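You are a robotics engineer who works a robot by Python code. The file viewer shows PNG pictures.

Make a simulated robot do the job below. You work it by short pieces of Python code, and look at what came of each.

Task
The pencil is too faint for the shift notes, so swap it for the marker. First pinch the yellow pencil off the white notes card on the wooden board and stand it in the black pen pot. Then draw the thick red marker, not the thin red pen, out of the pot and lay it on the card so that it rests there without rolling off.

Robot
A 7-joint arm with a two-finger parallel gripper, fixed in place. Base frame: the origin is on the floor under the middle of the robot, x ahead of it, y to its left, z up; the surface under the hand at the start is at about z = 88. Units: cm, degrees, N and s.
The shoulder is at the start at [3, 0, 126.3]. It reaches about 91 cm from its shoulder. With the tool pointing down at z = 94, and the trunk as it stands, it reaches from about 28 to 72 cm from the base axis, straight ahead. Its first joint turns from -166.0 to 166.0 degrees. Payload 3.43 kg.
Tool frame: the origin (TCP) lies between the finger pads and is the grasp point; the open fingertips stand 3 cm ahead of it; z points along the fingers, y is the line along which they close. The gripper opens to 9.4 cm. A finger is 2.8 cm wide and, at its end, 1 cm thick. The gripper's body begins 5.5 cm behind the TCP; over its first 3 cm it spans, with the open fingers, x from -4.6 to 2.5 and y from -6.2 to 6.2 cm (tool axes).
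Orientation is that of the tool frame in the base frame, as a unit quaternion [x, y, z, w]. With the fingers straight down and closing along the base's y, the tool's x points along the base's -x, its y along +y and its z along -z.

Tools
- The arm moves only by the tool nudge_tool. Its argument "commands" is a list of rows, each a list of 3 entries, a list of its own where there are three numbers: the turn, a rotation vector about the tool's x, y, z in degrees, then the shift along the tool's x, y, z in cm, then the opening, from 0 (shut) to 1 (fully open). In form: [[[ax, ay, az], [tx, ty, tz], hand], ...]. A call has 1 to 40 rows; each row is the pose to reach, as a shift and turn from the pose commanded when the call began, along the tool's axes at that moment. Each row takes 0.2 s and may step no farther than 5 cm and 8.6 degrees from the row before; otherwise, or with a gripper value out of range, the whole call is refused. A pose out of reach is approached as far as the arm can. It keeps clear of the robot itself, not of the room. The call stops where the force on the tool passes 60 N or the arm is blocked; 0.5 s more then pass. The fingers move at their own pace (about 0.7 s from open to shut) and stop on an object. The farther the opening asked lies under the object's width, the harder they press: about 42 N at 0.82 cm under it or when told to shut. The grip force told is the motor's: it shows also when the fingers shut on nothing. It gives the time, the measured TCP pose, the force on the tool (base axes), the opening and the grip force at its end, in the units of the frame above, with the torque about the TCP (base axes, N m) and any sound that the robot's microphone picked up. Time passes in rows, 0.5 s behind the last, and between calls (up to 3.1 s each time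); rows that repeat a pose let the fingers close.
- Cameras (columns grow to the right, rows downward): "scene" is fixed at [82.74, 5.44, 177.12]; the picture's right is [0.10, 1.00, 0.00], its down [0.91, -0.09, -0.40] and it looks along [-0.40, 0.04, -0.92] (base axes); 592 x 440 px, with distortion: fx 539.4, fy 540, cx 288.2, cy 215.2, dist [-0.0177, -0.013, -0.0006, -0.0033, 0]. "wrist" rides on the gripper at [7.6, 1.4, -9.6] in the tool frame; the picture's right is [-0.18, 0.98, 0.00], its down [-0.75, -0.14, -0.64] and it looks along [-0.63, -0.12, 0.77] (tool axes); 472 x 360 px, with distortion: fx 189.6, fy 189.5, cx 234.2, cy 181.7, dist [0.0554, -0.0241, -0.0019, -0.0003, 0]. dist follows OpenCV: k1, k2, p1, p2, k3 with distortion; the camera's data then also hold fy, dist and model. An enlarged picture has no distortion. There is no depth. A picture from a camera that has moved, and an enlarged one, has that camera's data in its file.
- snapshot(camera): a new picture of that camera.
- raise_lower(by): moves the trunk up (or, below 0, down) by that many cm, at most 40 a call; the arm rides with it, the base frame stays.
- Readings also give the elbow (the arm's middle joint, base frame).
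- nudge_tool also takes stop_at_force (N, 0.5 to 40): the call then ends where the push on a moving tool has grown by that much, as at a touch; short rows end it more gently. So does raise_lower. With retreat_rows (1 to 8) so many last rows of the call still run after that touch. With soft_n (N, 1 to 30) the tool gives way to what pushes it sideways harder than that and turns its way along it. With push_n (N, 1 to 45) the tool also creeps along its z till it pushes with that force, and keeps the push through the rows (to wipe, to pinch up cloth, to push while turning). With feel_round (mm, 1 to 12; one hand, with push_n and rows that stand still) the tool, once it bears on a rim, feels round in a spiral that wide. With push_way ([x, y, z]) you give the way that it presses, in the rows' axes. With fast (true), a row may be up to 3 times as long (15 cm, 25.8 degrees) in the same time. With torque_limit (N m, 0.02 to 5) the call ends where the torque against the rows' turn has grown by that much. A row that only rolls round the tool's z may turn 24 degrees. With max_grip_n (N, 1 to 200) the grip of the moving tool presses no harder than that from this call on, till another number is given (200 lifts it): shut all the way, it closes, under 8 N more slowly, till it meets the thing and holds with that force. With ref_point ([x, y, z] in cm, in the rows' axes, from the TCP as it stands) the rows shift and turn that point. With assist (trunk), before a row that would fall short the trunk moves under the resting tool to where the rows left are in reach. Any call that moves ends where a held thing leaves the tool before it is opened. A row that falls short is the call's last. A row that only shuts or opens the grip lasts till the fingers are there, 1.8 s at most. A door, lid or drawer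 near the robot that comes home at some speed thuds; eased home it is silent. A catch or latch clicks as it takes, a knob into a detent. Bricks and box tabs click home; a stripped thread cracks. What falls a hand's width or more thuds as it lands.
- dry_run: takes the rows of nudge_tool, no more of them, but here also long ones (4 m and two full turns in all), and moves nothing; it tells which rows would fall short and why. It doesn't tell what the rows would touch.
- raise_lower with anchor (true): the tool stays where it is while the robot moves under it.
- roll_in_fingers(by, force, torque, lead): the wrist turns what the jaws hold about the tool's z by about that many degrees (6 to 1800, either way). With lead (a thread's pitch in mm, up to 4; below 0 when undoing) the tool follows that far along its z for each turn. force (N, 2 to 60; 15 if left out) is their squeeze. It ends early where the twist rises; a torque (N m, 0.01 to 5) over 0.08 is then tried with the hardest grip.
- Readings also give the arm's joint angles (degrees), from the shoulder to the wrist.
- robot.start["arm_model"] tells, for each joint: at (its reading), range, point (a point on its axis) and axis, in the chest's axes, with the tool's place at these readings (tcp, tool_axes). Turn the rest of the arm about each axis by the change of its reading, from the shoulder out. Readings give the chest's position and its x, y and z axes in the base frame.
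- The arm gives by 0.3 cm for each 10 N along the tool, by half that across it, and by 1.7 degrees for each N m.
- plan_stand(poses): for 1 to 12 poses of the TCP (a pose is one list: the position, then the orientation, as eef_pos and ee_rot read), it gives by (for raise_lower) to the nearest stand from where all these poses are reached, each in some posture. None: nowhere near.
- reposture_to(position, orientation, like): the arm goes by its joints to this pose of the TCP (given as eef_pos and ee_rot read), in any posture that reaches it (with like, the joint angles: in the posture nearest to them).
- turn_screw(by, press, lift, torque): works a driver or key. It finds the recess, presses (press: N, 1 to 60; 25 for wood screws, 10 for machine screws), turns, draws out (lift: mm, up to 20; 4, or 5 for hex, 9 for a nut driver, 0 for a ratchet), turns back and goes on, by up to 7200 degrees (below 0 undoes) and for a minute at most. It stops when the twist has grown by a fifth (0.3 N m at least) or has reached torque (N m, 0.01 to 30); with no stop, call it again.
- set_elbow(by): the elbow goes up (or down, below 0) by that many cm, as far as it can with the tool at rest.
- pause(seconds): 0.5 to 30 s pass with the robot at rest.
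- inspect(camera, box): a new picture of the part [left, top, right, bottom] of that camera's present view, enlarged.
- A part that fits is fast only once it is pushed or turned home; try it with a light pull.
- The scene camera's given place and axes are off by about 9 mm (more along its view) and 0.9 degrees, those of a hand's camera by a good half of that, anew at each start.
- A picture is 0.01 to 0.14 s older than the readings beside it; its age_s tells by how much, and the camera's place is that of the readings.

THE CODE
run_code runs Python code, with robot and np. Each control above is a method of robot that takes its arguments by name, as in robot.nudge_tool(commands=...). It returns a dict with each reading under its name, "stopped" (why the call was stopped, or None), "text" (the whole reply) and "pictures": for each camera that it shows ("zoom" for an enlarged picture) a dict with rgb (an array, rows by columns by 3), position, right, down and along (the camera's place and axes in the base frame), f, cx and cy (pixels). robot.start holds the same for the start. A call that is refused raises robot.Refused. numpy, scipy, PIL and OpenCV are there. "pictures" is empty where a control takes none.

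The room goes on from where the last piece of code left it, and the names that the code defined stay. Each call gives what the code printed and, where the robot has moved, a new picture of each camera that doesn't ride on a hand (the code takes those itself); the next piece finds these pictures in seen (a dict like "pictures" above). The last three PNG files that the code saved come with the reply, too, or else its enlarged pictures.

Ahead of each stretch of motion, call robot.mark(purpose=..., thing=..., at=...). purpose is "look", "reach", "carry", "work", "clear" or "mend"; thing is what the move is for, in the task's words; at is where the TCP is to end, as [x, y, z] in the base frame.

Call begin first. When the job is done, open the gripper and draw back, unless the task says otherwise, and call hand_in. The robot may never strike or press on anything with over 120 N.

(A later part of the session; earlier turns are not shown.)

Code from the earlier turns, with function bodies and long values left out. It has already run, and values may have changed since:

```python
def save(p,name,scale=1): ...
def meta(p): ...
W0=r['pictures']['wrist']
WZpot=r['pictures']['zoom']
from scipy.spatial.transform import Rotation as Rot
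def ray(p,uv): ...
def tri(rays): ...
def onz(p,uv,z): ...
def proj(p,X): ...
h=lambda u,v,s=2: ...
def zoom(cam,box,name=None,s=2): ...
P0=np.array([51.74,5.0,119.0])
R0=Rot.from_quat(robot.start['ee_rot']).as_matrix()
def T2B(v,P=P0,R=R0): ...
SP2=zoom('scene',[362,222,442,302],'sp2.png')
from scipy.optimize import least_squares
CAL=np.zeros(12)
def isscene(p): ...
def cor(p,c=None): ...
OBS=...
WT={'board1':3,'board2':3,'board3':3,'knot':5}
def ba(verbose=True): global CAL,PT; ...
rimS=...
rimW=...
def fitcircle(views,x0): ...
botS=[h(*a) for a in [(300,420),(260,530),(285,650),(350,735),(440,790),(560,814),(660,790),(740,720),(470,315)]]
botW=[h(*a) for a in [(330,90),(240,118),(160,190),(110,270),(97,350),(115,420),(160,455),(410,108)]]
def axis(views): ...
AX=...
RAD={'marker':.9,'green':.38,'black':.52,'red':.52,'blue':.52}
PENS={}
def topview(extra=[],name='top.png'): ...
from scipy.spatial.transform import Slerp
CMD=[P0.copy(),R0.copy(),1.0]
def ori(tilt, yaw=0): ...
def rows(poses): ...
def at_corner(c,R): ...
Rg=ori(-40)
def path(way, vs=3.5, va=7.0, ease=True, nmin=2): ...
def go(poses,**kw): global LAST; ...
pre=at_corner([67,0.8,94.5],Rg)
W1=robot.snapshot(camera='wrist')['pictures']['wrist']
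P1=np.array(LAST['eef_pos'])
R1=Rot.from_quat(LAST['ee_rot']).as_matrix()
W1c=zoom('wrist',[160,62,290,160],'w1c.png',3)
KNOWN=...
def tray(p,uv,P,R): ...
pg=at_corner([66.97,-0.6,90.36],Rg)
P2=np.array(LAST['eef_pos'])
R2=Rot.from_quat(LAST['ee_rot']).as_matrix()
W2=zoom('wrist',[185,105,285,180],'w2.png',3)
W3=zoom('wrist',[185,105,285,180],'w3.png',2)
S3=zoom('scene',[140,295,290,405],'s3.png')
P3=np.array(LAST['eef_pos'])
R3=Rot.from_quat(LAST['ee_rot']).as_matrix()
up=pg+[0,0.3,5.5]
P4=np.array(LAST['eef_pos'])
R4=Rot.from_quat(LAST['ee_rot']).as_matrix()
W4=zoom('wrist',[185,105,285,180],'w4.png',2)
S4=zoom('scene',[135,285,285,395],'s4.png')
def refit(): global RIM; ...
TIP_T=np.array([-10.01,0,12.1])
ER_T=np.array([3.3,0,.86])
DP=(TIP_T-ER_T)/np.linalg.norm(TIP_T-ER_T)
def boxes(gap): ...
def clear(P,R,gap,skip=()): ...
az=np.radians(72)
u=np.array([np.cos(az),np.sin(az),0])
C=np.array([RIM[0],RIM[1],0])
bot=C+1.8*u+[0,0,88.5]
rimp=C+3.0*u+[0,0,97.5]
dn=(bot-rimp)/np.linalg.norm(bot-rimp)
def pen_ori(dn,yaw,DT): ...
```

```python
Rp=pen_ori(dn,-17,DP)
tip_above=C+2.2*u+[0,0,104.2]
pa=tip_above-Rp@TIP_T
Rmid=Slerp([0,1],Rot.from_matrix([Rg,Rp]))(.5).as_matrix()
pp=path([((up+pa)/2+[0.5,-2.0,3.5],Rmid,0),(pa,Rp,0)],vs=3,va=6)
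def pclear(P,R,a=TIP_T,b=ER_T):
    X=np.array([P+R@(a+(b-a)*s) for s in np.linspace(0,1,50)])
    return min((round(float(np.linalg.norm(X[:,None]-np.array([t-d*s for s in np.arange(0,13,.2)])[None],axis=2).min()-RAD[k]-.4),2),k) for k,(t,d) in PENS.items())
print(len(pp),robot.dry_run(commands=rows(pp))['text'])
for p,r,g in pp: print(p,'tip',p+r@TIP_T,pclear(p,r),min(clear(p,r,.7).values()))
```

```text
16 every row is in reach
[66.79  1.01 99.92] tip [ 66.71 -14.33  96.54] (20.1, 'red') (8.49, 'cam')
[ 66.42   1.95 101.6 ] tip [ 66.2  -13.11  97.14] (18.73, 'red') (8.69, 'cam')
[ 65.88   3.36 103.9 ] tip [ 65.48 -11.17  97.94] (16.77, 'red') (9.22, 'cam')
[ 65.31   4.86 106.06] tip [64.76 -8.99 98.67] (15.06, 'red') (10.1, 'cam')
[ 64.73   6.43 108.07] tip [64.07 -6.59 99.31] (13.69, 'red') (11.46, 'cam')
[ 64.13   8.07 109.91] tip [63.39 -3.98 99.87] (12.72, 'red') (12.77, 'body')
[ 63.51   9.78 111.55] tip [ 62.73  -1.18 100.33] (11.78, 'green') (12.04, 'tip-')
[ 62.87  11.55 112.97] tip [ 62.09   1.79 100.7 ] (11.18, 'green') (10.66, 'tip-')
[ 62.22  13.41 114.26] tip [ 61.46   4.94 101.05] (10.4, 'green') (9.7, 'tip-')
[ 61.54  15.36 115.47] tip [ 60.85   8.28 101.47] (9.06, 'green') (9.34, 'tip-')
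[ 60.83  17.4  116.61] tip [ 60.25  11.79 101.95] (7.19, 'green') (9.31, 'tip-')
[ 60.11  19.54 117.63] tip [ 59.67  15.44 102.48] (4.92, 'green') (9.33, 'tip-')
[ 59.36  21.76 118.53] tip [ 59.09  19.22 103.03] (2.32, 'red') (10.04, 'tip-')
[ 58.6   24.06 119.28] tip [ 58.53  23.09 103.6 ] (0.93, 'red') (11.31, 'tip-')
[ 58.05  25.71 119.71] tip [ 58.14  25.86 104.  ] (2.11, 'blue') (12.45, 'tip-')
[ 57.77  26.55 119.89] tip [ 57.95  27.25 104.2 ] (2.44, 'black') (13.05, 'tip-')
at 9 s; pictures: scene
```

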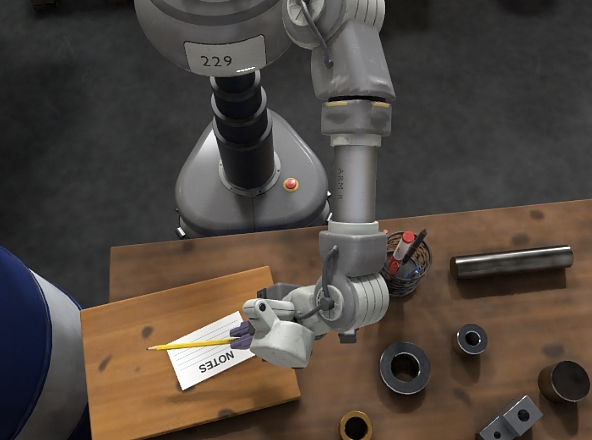

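```python
sl=Slerp([0,1],Rot.from_matrix([Rg,Rp]));Ra=sl(.45).as_matrix();Rb=sl(.86).as_matrix()
pp=path([(np.array([62.6,0,103])-Ra@TIP_T,Ra,0),(np.array([59,21,106.7])-Rb@TIP_T,Rb,0),(pa,Rp,0)],vs=3,va=6)
t=robot.dry_run(commands=rows(pp))['text'];print(len(pp),t)
mc=min(pclear(p,r) for p,r,g in pp);print(mc)
assert t=='every row is in reach' and mc[0]>1.9
robot.mark(purpose='carry',thing='yellow pencil',at=pa.tolist())
go(pp)
P5=np.array(LAST['eef_pos']);R5=Rot.from_quat(LAST['ee_rot']).as_matrix()
W5=robot.snapshot(camera='wrist')['pictures']['wrist'];save(W5,'w5.png',2)
W5z=zoom('wrist',[175,115,315,235],'w5z.png',3)
S5=zoom('scene',[355,175,495,305],'s5.png')
print('pred tip',proj(cor(S5),T2B(TIP_T,P5,R5))*2+.5,'pred eraser',proj(cor(S5),T2B(ER_T,P5,R5))*2+.5)
```

```text
16 every row is in reach
(2.44, 'black')
t: 13.0
eef_pos: [57.83, 26.65, 119.77]
ee_rot: [0.751, 0.554, 0.288, -0.214]
force: [0.3, -0.2, 0.0]
ft_torque: [0.03, 0.01, 0.02]
finger_gap: 0.63
grip_force: 32.4
joint angles: [-17.6, 35.8, -3.8, 93.9, 61.1, 43.2, 78.0]
elbow: [26.19, 7.23, 153.93]
joints allow a turn about the tool's z of: [100.0, -340.0]
trunk travel left (down, up): [-27.3, 31.7]
chest position: [0.03, 0.1, 126.23]
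chest axes: [[1.0, 0.0, -0.0002], [0.0, 1.0, -0.0001], [0.0002, 0.0001, 1.0]]
cmd [ 57.77  26.55 119.89] [0.75, 0.554, 0.289, -0.215]
pred tip [621.96 472.66] pred eraser [1006.08  145.17]
at 13 s; pictures: scene, w5.png, w5z.png, s5.png
```

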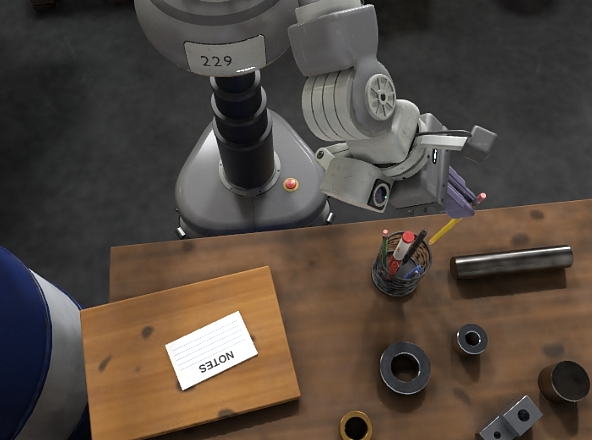

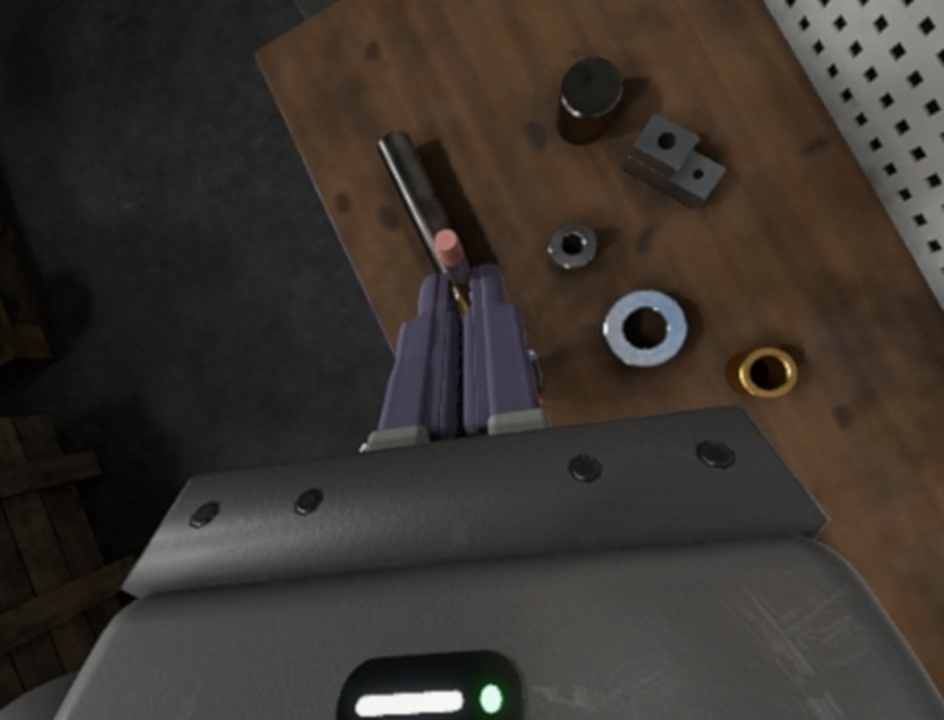

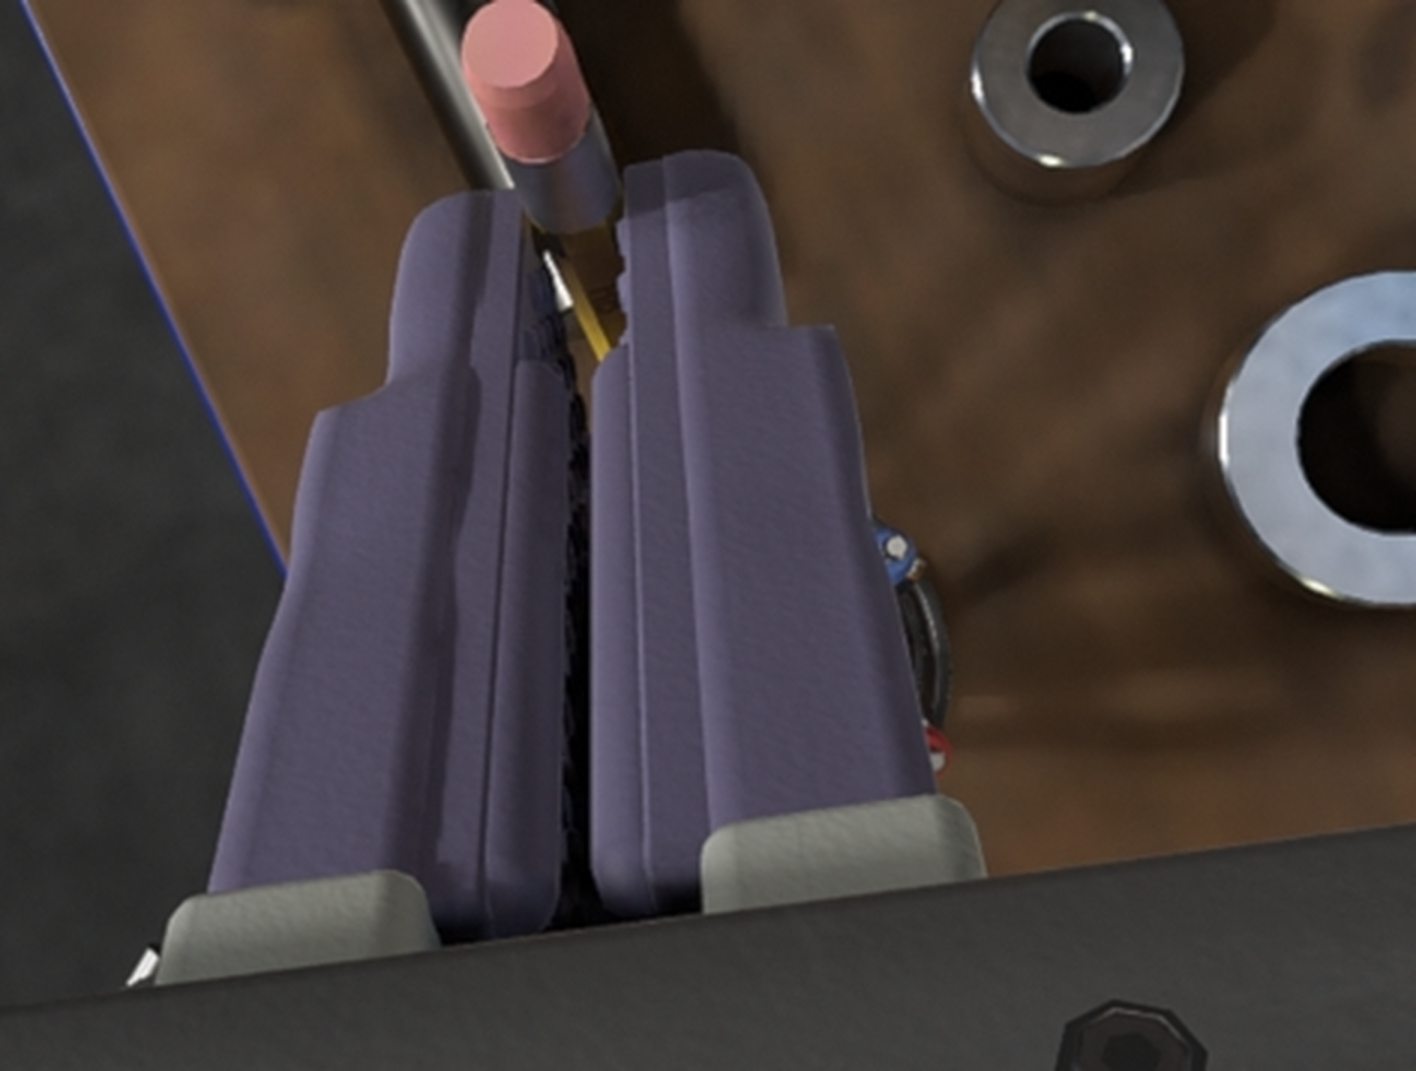

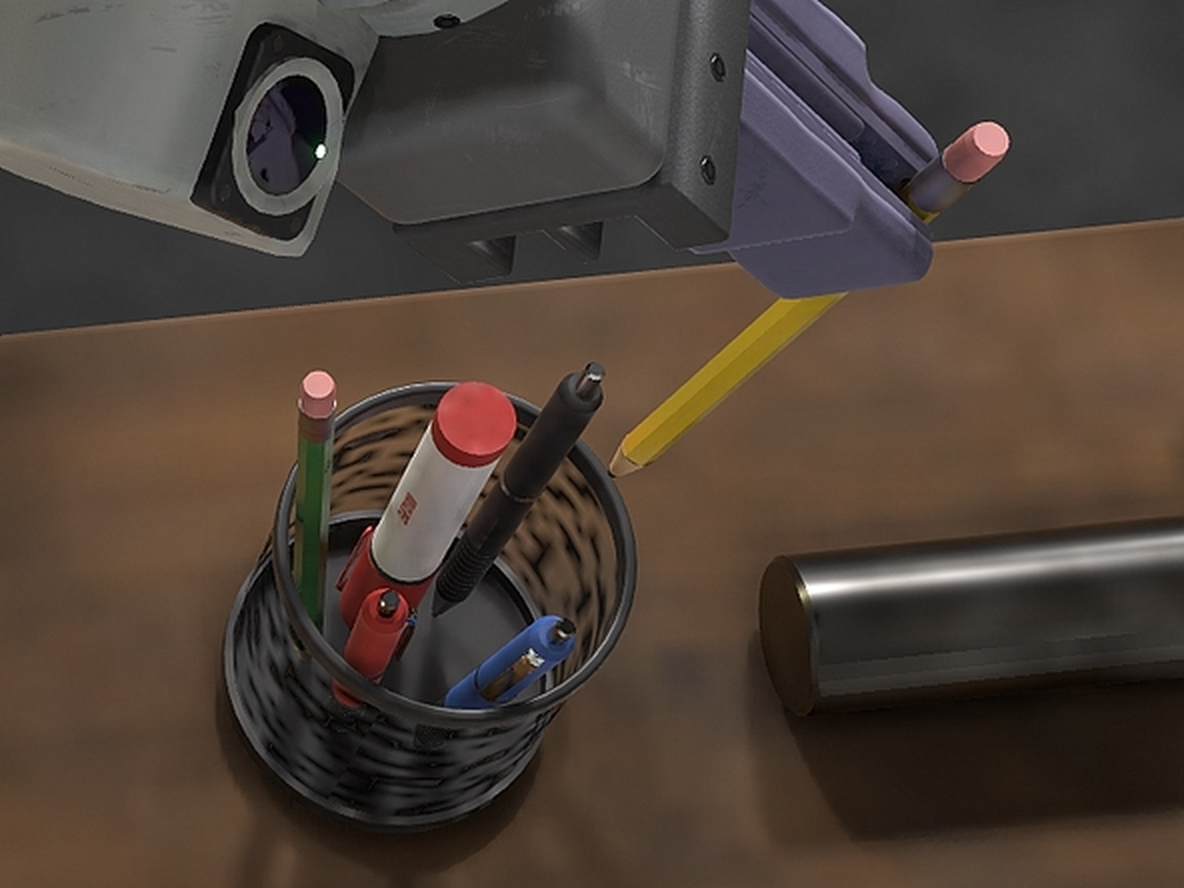

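```python
print('blue pred',proj(cor(W5z),PT['blue'])*3+1,'red pred',proj(cor(W5z),PT['red'])*3+1)
old=PT['blue'].copy()
OBS['blue'].append((W5z,h(896,547,3)))
KNOWN.append((S5,T2B(ER_T,(P5+pa)/2,R5),h(992,139)))
ba(False);refit()
assert np.linalg.norm(PT['blue']-old)<.5
C=np.array([RIM[0],RIM[1],0]);bot=C+1.8*u+[0,0,RIM[2]-9.0]
p1=C+1.9*u+[0,0,91.3]-Rp@TIP_T
robot.mark(purpose='carry',thing='yellow pencil',at=(bot-Rp@TIP_T).tolist())
go(path([(p1,Rp,0)],vs=1.6))
P6=np.array(LAST['eef_pos']);R6=Rot.from_quat(LAST['ee_rot']).as_matrix()
W6z=zoom('wrist',[160,105,320,235],'w6z.png',3)
S6=zoom('scene',[345,190,485,305],'s6.png')
print('pred tip',proj(cor(S6),T2B(TIP_T,P6,R6))*2+.5,'pred eraser',proj(cor(S6),T2B(ER_T,P6,R6))*2+.5)
```

```text
blue pred [887.84 570.8 ] red pred [926.74 783.29]
rim [57.45 25.31 97.55  3.98] bot [57.56 25.29 89.04  4.  ]
marker top [ 55.83  25.3  101.78] dir [-0.02 -0.    1.  ] rim [55.9 25.3 97.3] bottom [56.05 25.31 88.4 ]
green top [ 55.98  21.19 105.35] dir [-0.05 -0.13  0.99] rim [56.39 22.27 97.3 ] bottom [56.84 23.47 88.4 ]
black top [ 55.27  27.86 102.52] dir [-0.05  0.06  1.  ] rim [55.54 27.56 97.3 ] bottom [55.98 27.06 88.4 ]
red top [ 59.88  22.47 102.43] dir [ 0.07 -0.1   0.99] rim [59.51 22.99 97.3 ] bottom [58.86 23.9  88.4 ]
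blue top [ 60.93  26.08 102.4 ] dir [0.08 0.05 1.  ] rim [60.5  25.85 97.3 ] bottom [59.75 25.45 88.4 ]
t: 15.6
eef_pos: [57.98, 26.61, 107.0]
ee_rot: [0.75, 0.555, 0.288, -0.215]
force: [1.0, -0.7, 0.3]
ft_torque: [0.02, -0.01, -0.03]
finger_gap: 0.63
grip_force: 32.8
joint angles: [-13.3, 49.3, 2.1, 94.9, 73.8, 35.0, 58.4]
elbow: [32.06, 7.21, 147.26]
joints allow a turn about the tool's z of: [110.0, -340.0]
trunk travel left (down, up): [-27.3, 31.7]
chest position: [0.03, 0.1, 126.23]
chest axes: [[1.0, 0.0, -0.0003], [0.0, 1.0, -0.0001], [0.0003, 0.0001, 1.0]]
cmd [ 57.86  26.42 106.99] [0.75, 0.554, 0.289, -0.215]
pred tip [554.94 621.3 ] pred eraser [886.08 356.64]
at 16 s; pictures: scene, w6z.png, s6.png
```

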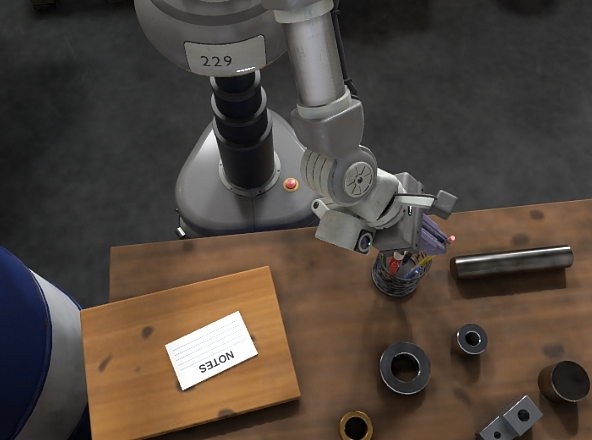

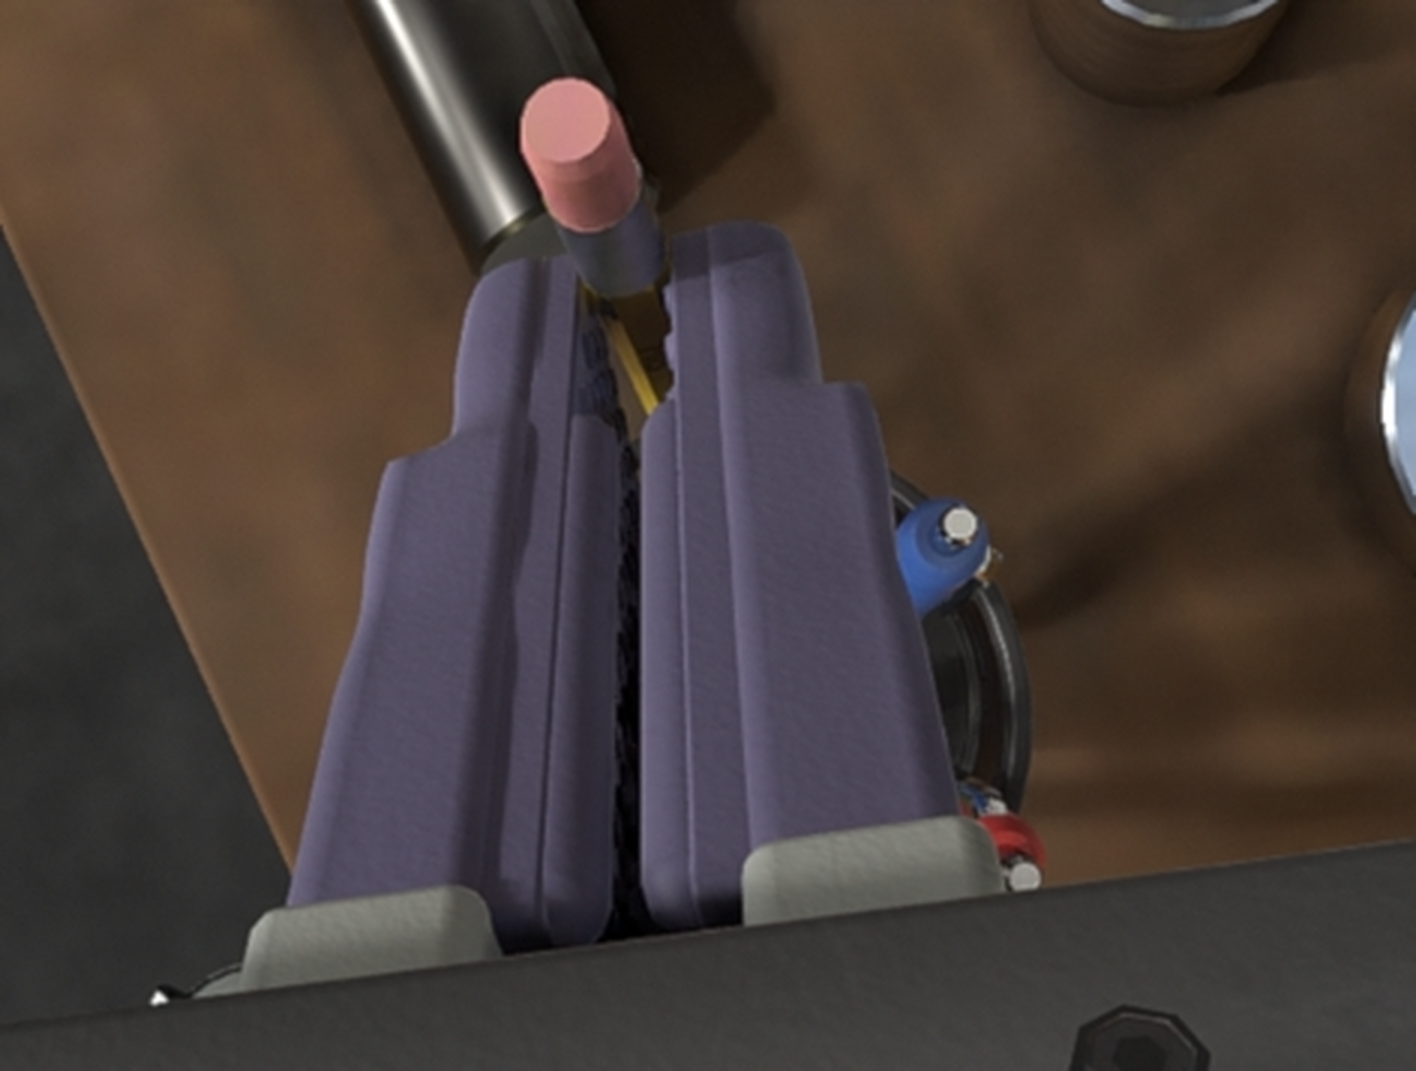

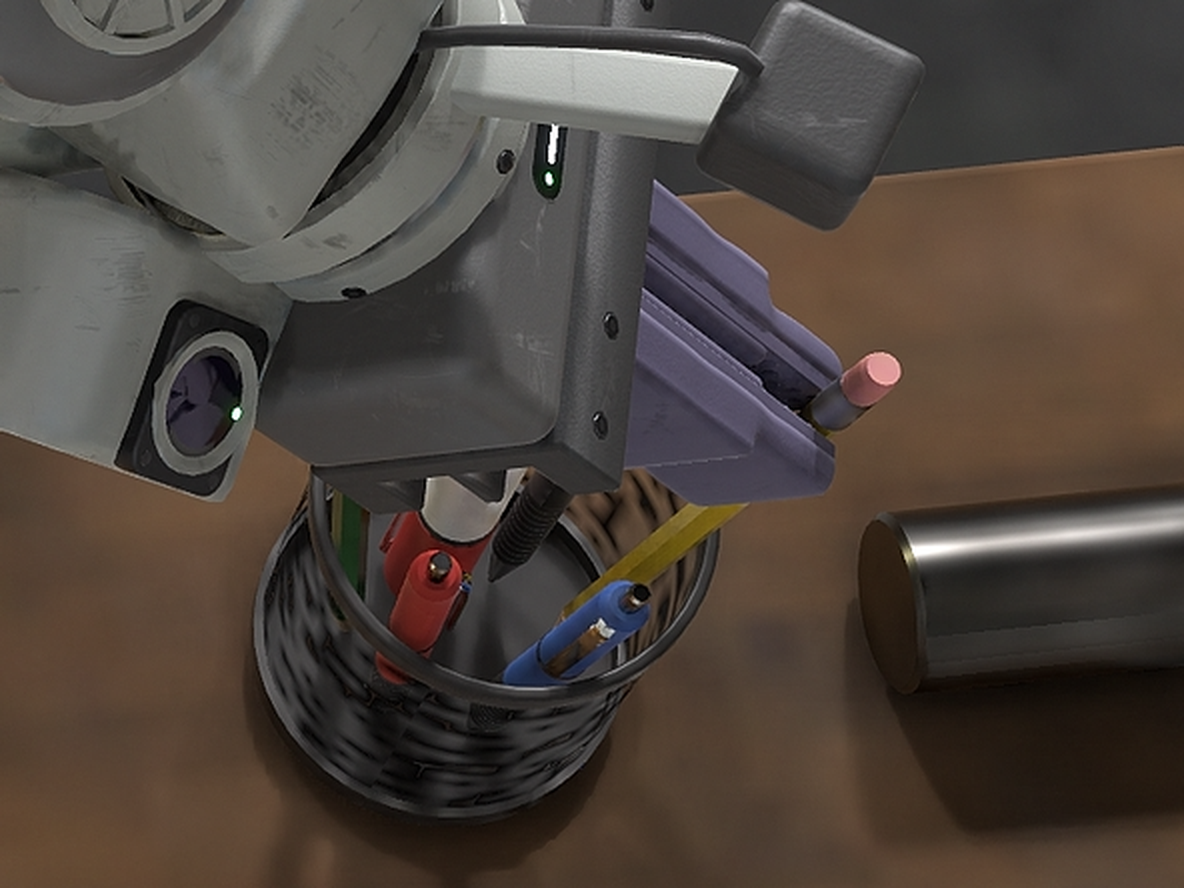

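```python
OFF={}
def vkey(p): return tuple(np.round(p['position'],2))
def cor(p,c=None,off=None):
    c=CAL if c is None else c; off=OFF if off is None else off
    c=c[:6] if isscene(p) else c[6:]
    B=np.array([p['right'],p['down'],p['along']],float).T
    q=dict(p);B2=B@Rot.from_rotvec(np.radians(c[:3])).as_matrix()
    q['position']=np.array(p['position'])+B@c[3:]+off.get(vkey(p),0);q['right'],q['down'],q['along']=B2.T
    return q
def ba(verbose=True):
    global CAL,PT,OFF
    keys=list(OBS);vk=sorted({vkey(p) for k in keys for p,_ in OBS[k] if not isscene(p)})
    n=12+3*len(keys)
    x0=np.concatenate([CAL]+[tri([ray(cor(p),uv) for p,uv in OBS[k]])[0] for k in keys]+[np.zeros(3*len(vk))])
    sig=np.array([.52,.52,.52,.45,.45,.8,.3,.3,.3,.27,.27,.45])
    def f(x):
        c=x[:12];off={k:x[n+3*i:n+3*i+3] for i,k in enumerate(vk)};res=[c/sig,x[n:]/.1]
        for i,k in enumerate(keys):
            X=x[12+3*i:15+3*i]
            for p,uv in OBS[k]:
                o,d=ray(cor(p,c,off),uv);res.append(np.cross(X-o,d)/(0.03*WT.get(k,1)))
        for p,X,uv in KNOWN:
            o,d=ray(cor(p,c,off),uv);res.append(np.cross(X-o,d)/0.13)
        return np.concatenate(res)
    s=least_squares(f,x0,max_nfev=6);CAL=s.x[:12];C=np.linalg.inv(s.jac.T@s.jac);sd=np.sqrt(np.diag(C))
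    PT={k:s.x[12+3*i:15+3*i] for i,k in enumerate(keys)};OFF={k:s.x[n+3*i:n+3*i+3] for i,k in enumerate(vk)}
    print('cal',CAL,'cost',s.cost,'off',np.array(list(OFF.values())).tolist() and np.array(list(OFF.values())))
    if verbose:
        for i,k in enumerate(keys): print(k,PT[k],sd[12+3*i:15+3*i],np.array(tri([ray(cor(p),uv) for p,uv in OBS[k]])[1]))
OBS['blue'].append((W6z,h(959,523,3)));OBS['red'].append((W6z,h(1023,877,3)))
KNOWN.append((S6,T2B(ER_T,(P6+p1)/2,R6),h(882,369)))
OBS['er6']=[(S6,h(882,369)),(W6z,h(566,121,3))];OBS['er5']=[(S5,h(992,139)),(W5z,h(510,41,3))]
ba();refit()
print(T2B(ER_T,P6,R6),T2B(ER_T,p1,Rp),T2B(ER_T,P5,R5),T2B(ER_T,pa,Rp))
for dz in(2.2,2.5,2.8): print(dz,clear(P6-[0,0,dz],R6,1.4))
```

```text
cal [-0.12 -0.42  0.68 -0.15  0.07  0.26 -0.12  0.1   0.55 -0.03  0.18  0.07] cost 19.799224738113068 off [[-0.15  0.12  0.01]
 [-0.16 -0.05 -0.03]
 [ 0.01 -0.05 -0.03]
 [ 0.03 -0.01  0.05]
 [-0.05 -0.04 -0.07]]
A [61.28 -1.61 90.43] [0.05 0.05 0.09] [0.04 0.02 0.03 0.01 0.02]
B [68.46  0.96 90.41] [0.05 0.06 0.09] [0.04 0.02 0.01 0.01 0.02]
C [ 72.75 -10.96  90.45] [0.06 0.08 0.09] [0.01 0.01 0.01 0.01 0.03]
eraser [67.06  2.32 90.83] [0.05 0.06 0.09] [0.02 0.01 0.01 0.01]
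marker [ 55.62  25.3  101.74] [0.06 0.07 0.11] [0.02 0.02]
green [ 55.81  21.2  105.32] [0.05 0.06 0.1 ] [0. 0.]
black [ 55.05  27.86 102.47] [0.06 0.07 0.11] [0.01 0.01]
red [ 59.7   22.48 102.38] [0.05 0.05 0.1 ] [0.01 0.   0.01]
blue [ 60.71  26.08 102.36] [0.06 0.06 0.1 ] [0.03 0.03 0.01 0.01]
board1 [54.06  3.96 89.68] [0.09 0.08 0.25] [0.06 0.06]
board2 [75.35  6.88 90.03] [0.1  0.09 0.19] [0.04 0.04]
board3 [ 58.5  -27.42  90.06] [0.1  0.16 0.21] [0.02 0.02]
knot [ 63.09 -16.49  90.  ] [0.13 0.17 0.31] [0.05 0.05]
D [ 65.61 -13.52  90.5 ] [0.06 0.08 0.1 ] [0.03 0.03 0.02 0.02]
l1 [62.8  -1.87 90.46] [0.05 0.06 0.09] [0.01 0.01 0.02 0.02 0.01]
l5 [65.93 -0.73 90.46] [0.05 0.06 0.09] [0.03 0.02 0.01 0.02]
er6 [ 58.94  29.41 108.56] [0.08 0.1  0.2 ] [0. 0.]
er5 [ 58.77  29.47 121.55] [0.09 0.13 0.25] [0. 0.]
rim [57.22 25.29 97.51  3.98] bot [57.29 25.22 89.07  4.01]
marker top [ 55.62  25.3  101.74] dir [-0.01  0.01  1.  ] rim [55.67 25.27 97.3 ] bottom [55.79 25.23 88.4 ]
green top [ 55.81  21.2  105.32] dir [-0.05 -0.13  0.99] rim [56.19 22.25 97.3 ] bottom [56.62 23.41 88.4 ]
black top [ 55.05  27.86 102.47] dir [-0.05  0.06  1.  ] rim [55.3  27.54 97.3 ] bottom [55.72 26.97 88.4 ]
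red top [ 59.7   22.48 102.38] dir [ 0.08 -0.1   0.99] rim [59.31 22.97 97.3 ] bottom [58.62 23.82 88.4 ]
blue top [ 60.71  26.08 102.36] dir [0.09 0.05 0.99] rim [60.26 25.81 97.3 ] bottom [59.46 25.33 88.4 ]
[ 58.87  29.5  108.58] [ 58.75  29.31 108.57] [ 58.72  29.54 121.34] [ 58.66  29.44 121.47]
2.2 {'marker': (1.5, 'tip-'), 'green': (1.0, 'body'), 'black': (0.77, 'fin-'), 'red': (2.44, 'fin+'), 'blue': (0.51, 'tip+'), 'rim': (3.97, 'tip+')}
2.5 {'marker': (1.3, 'fin-'), 'green': (0.78, 'body'), 'black': (0.59, 'fin-'), 'red': (2.25, 'fin+'), 'blue': (0.41, 'fin+'), 'rim': (3.68, 'tip+')}
2.8 {'marker': (1.09, 'fin-'), 'green': (0.55, 'body'), 'black': (0.44, 'fin-'), 'red': (2.05, 'fin+'), 'blue': (0.21, 'fin+'), 'rim': (3.38, 'tip+')}
at 16 s; pictures: none, as the robot has not moved
```

```python
p2=p1+[-0.1,-0.05,-2.55]
robot.mark(purpose='carry',thing='yellow pencil',at=p2.tolist())
r=go(path([(p2,Rp,0)],vs=.6),stop_at_force=3.5)
if r['eef_pos'][2]<p2[2]+.7:
    robot.mark(purpose='clear',thing='yellow pencil',at=CMD[0].tolist())
    go([(CMD[0].copy(),CMD[1].copy(),.14)])
P7=np.array(LAST['eef_pos']);R7=Rot.from_quat(LAST['ee_rot']).as_matrix()
W7z=zoom('wrist',[160,105,320,235],'w7z.png',3)
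S7=zoom('scene',[345,190,485,305],'s7.png')
```

```text
t: 17.4
eef_pos: [57.8, 26.43, 104.42]
ee_rot: [0.751, 0.554, 0.288, -0.213]
force: [-0.1, 0.2, 0.5]
ft_torque: [0.0, -0.03, -0.01]
finger_gap: 0.63
grip_force: 33.6
joint angles: [-12.0, 52.1, 3.6, 94.8, 76.4, 33.5, 54.2]
elbow: [33.34, 6.73, 145.83]
joints allow a turn about the tool's z of: [120.0, -330.0]
trunk travel left (down, up): [-27.3, 31.7]
chest position: [0.04, 0.1, 126.22]
chest axes: [[1.0, 0.0, -0.0003], [0.0, 1.0, 0.0], [0.0003, 0.0, 1.0]]
cmd [ 57.76  26.37 104.44] [0.75, 0.554, 0.289, -0.215]
t: 18.2
eef_pos: [57.84, 26.45, 104.41]
ee_rot: [0.751, 0.554, 0.288, -0.213]
force: [0.0, -0.5, -0.7]
mean force: [0.07, -0.01, 0.15]
ft_torque: [0.01, 0.01, 0.0]
finger_gap: 1.32
grip_force: 0.1
joint angles: [-12.1, 52.2, 3.6, 94.7, 76.3, 33.5, 54.3]
elbow: [33.34, 6.73, 145.83]
joints allow a turn about the tool's z of: [120.0, -330.0]
trunk travel left (down, up): [-27.3, 31.7]
chest position: [0.04, 0.1, 126.22]
chest axes: [[1.0, 0.0, -0.0003], [0.0, 1.0, -0.0001], [0.0003, 0.0001, 1.0]]
cmd [ 57.76  26.37 104.44] [0.75, 0.554, 0.289, -0.215]
at 18 s; pictures: scene, w7z.png, s7.png
```

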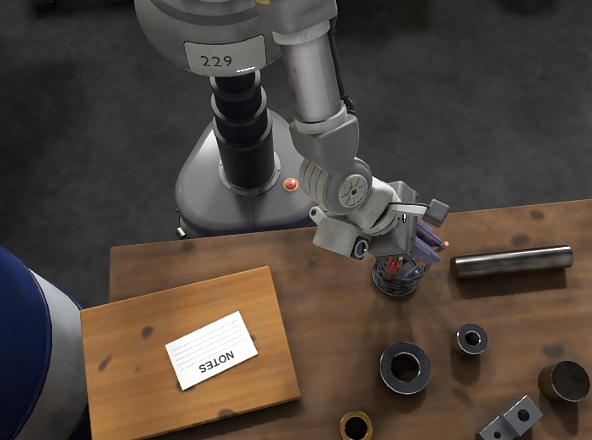

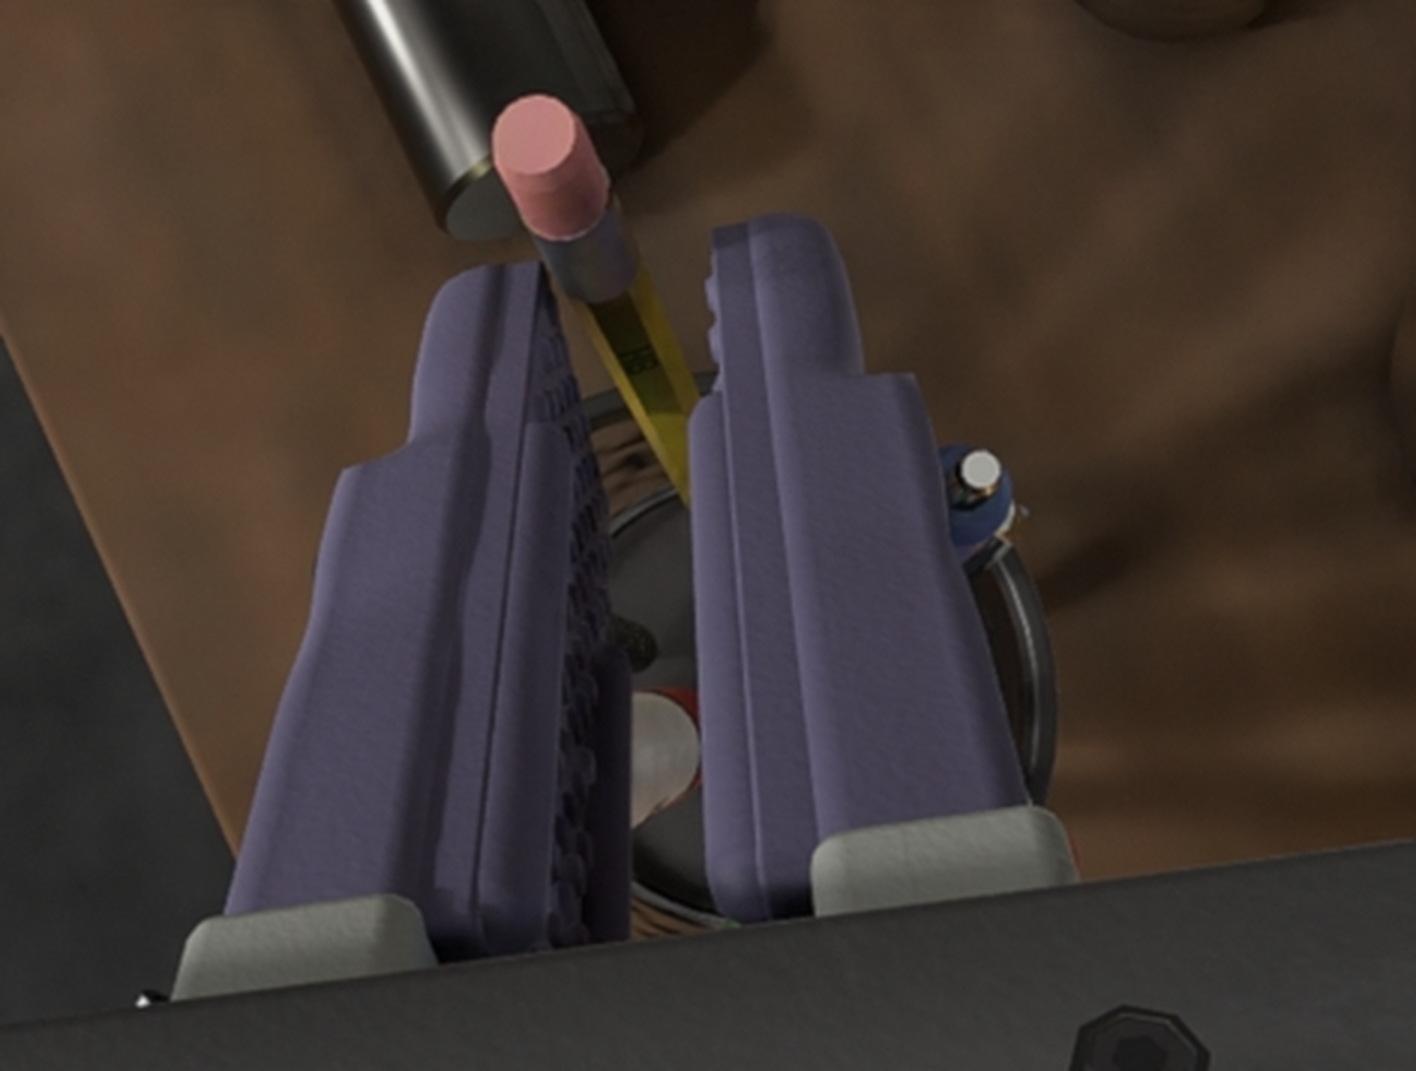

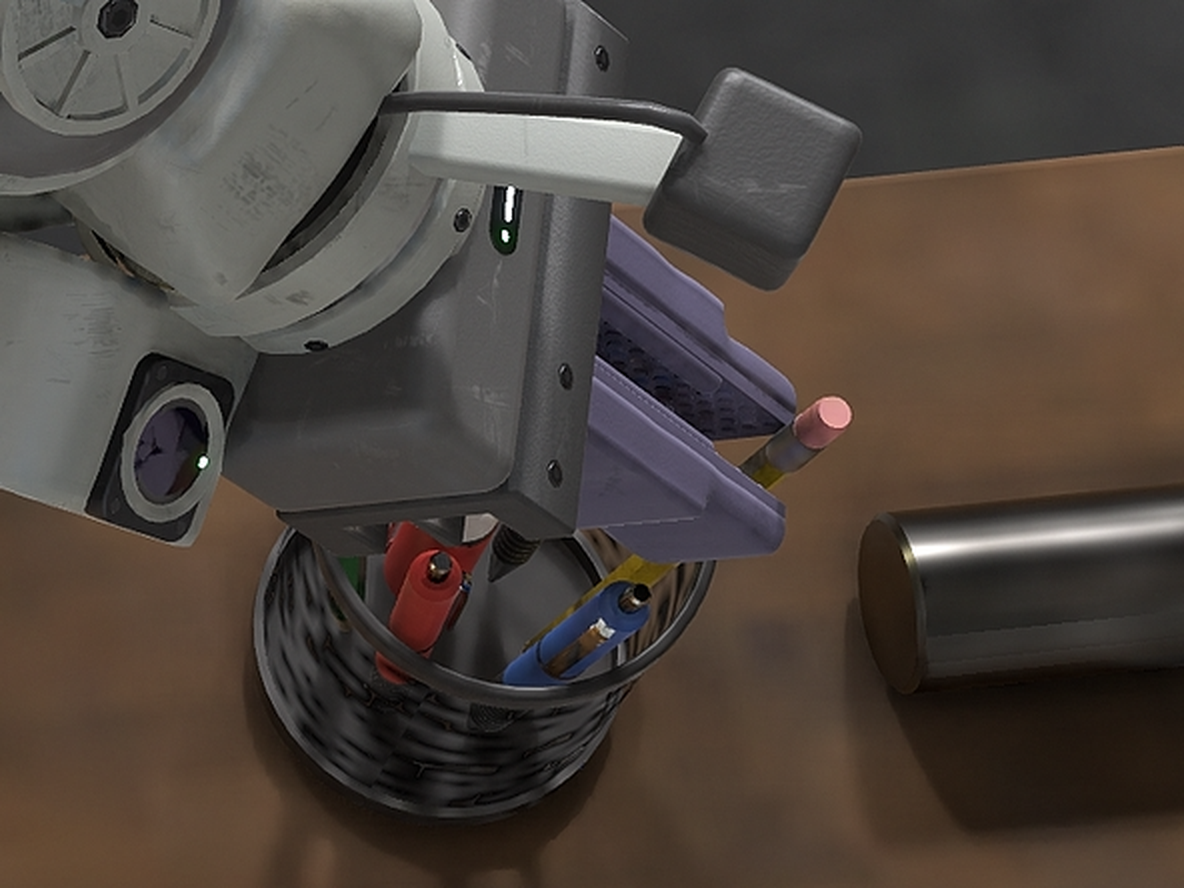

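```python
OBS['blue'].append((W7z,h(979,467,3)));OBS['yellow']=[(S7,h(834,413)),(W7z,h(536,135,3))]
ba(False);refit()
yd=PT['yellow']-(T2B(TIP_T,P7,R7)-[0,0,.3]);PENS['yellow']=(PT['yellow'],yd/np.linalg.norm(yd));RAD['yellow']=.4;print(PENS['yellow'])
print('clip',tri([ray(cor(SP2),h(439,432)),ray(cor(WZpot),h(255,186))]),tri([ray(cor(SP2),h(485,343)),ray(cor(WZpot),h(338,218))]))
def marker_pose(tilt=43,depth=.68,down=1.35):
    t,d=PENS['marker'];m=t-d*down;tg,dg=PENS['green'];g=tg-dg*2.2
    yaw=np.degrees(np.arctan2(g[0]-m[0],m[1]-g[1]));R=ori(tilt,yaw)
    return at_corner(m+Rot.from_euler('z',yaw,degrees=True).apply([0,depth,0]),R),R,yaw
pm,Rm,yaw=marker_pose();print(pm,yaw,clear(pm,Rm,2.5))
w1=(p2+[-.55,-1.5,2.3],Rp,.17);w2=(pm+[0,0.9,5.2],Rm,.27);w3=(pm+[0,0.3,3.9],Rm,.27)
pp=path([w1,w2,w3],vs=1.0,va=4)
print(robot.dry_run(commands=rows(pp))['text'])
for p,r,g in pp:
    c=clear(p,r,g*9.4);print(p,round(g,2),{k:v[0] for k,v in c.items()})
```

```text
cal [-0.11 -0.41  0.69 -0.17  0.08  0.26 -0.12  0.1   0.57 -0.03  0.19  0.07] cost 20.232986170164413 off [[-0.15  0.13  0.01]
 [-0.07 -0.03 -0.02]
 [-0.14 -0.04 -0.02]
 [ 0.03 -0.04 -0.02]
 [ 0.04 -0.01  0.04]
 [-0.04 -0.03 -0.08]]
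rim [57.23 25.29 97.53  3.98] bot [57.3  25.22 89.09  4.01]
marker top [ 55.62  25.3  101.76] dir [-0.01  0.01  1.  ] rim [55.68 25.28 97.3 ] bottom [55.8  25.23 88.4 ]
green top [ 55.81  21.2  105.33] dir [-0.05 -0.13  0.99] rim [56.2  22.25 97.3 ] bottom [56.63 23.41 88.4 ]
black top [ 55.06  27.86 102.49] dir [-0.05  0.06  1.  ] rim [55.31 27.54 97.3 ] bottom [55.73 26.97 88.4 ]
red top [ 59.7   22.48 102.4 ] dir [ 0.08 -0.1   0.99] rim [59.31 22.97 97.3 ] bottom [58.63 23.83 88.4 ]
blue top [ 60.72  26.08 102.37] dir [0.09 0.05 0.99] rim [60.27 25.81 97.3 ] bottom [59.47 25.34 88.4 ]
(array([ 58.56,  29.5 , 105.28]), array([0.03, 0.14, 0.99]))
clip (array([55.02, 24.46, 88.79]), [0.032142422856274035, 0.03214242285626854]) (array([54.94, 24.53, 92.64]), [0.012724396685801028, 0.012724396685799607])
[ 55.82  22.91 101.65] 4.160648563323521 {'marker': (0.34, 'tip+'), 'green': (0.61, 'fin+'), 'black': (1.51, 'tip-'), 'red': (0.21, 'fin+'), 'blue': (1.81, 'fin+'), 'yellow': (2.28, 'tip+'), 'rim': (0.75, 'tip-')}
every row is in reach
[ 57.7   26.15 104.81] 0.14 {'marker': 1.11, 'green': 1.34, 'black': 0.73, 'red': 2.09, 'blue': 0.63, 'yellow': 0.15, 'rim': 4.08}
[ 57.58  25.74 105.54] 0.15 {'marker': 1.28, 'green': 2.08, 'black': 0.77, 'red': 2.25, 'blue': 0.67, 'yellow': 0.48, 'rim': 4.86}
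[ 57.4   25.21 106.4 ] 0.16 {'marker': 1.5, 'green': 2.25, 'black': 1.26, 'red': 2.51, 'blue': 1.25, 'yellow': 1.08, 'rim': 5.76}
[ 57.19  24.84 106.74] 0.17 {'marker': 1.59, 'green': 2.19, 'black': 1.61, 'red': 2.54, 'blue': 1.7, 'yellow': 1.56, 'rim': 6.14}
[ 56.93  24.61 106.78] 0.19 {'marker': 1.5, 'green': 2.02, 'black': 1.74, 'red': 2.46, 'blue': 1.92, 'yellow': 1.78, 'rim': 6.17}
[ 56.61  24.43 106.81] 0.21 {'marker': 1.46, 'green': 1.88, 'black': 1.94, 'red': 2.53, 'blue': 2.15, 'yellow': 1.89, 'rim': 6.09}
[ 56.28  24.29 106.83] 0.22 {'marker': 1.49, 'green': 1.77, 'black': 2.2, 'red': 2.69, 'blue': 2.37, 'yellow': 1.94, 'rim': 6.01}
[ 56.01  24.14 106.84] 0.24 {'marker': 1.61, 'green': 1.68, 'black': 2.4, 'red': 2.83, 'blue': 2.58, 'yellow': 1.94, 'rim': 5.97}
[ 55.84  23.94 106.85] 0.26 {'marker': 1.75, 'green': 1.59, 'black': 2.63, 'red': 2.85, 'blue': 2.71, 'yellow': 2.06, 'rim': 5.96}
[ 55.82  23.66 106.66] 0.27 {'marker': 1.69, 'green': 1.34, 'black': 2.72, 'red': 2.57, 'blue': 2.71, 'yellow': 2.29, 'rim': 5.76}
[ 55.82  23.36 105.94] 0.27 {'marker': 1.23, 'green': 0.85, 'black': 2.41, 'red': 1.84, 'blue': 2.56, 'yellow': 2.46, 'rim': 5.05}
[ 55.82  23.21 105.55] 0.27 {'marker': 1.07, 'green': 0.68, 'black': 2.24, 'red': 1.46, 'blue': 2.49, 'yellow': 2.55, 'rim': 4.65}
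at 18 s; pictures: scene
```

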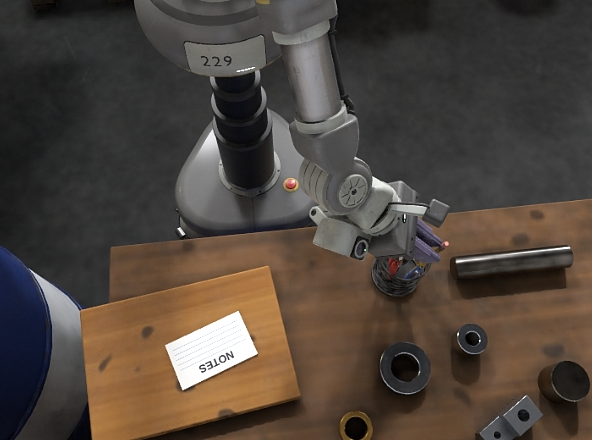

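```python
robot.mark(purpose='reach',thing='thick red marker',at=pm.tolist())
go(pp)
P8=np.array(LAST['eef_pos']);R8=Rot.from_quat(LAST['ee_rot']).as_matrix()
W8z=zoom('wrist',[160,105,320,235],'w8z.png',3)
S8=zoom('scene',[345,190,485,305],'s8.png')
for k in('marker','black','green','blue','red'): print(k,proj(cor(W8z),PT[k])*3+1)
```

```text
t: 21.3
eef_pos: [55.91, 23.32, 105.63]
ee_rot: [0.635, 0.68, 0.251, -0.266]
force: [-0.1, 0.0, 0.0]
ft_torque: [-0.04, -0.03, 0.01]
finger_gap: 2.64
grip_force: 0.0
joint angles: [-9.1, 53.1, 1.1, 89.9, 59.6, 50.5, 50.5]
elbow: [34.09, 5.18, 145.48]
joints allow a turn about the tool's z of: [130.0, -300.0]
trunk travel left (down, up): [-27.3, 31.7]
chest position: [0.04, 0.1, 126.23]
chest axes: [[1.0, 0.0, -0.0003], [0.0, 1.0, -0.0001], [0.0003, 0.0001, 1.0]]
cmd [ 55.82  23.21 105.55] [0.634, 0.681, 0.25, -0.268]
marker [675.02 402.38]
black [590.82 140.17]
green [688.41 829.7 ]
blue [1189.84  256.68]
red [1115.98  640.15]
at 21 s; pictures: scene, w8z.png, s8.png
```

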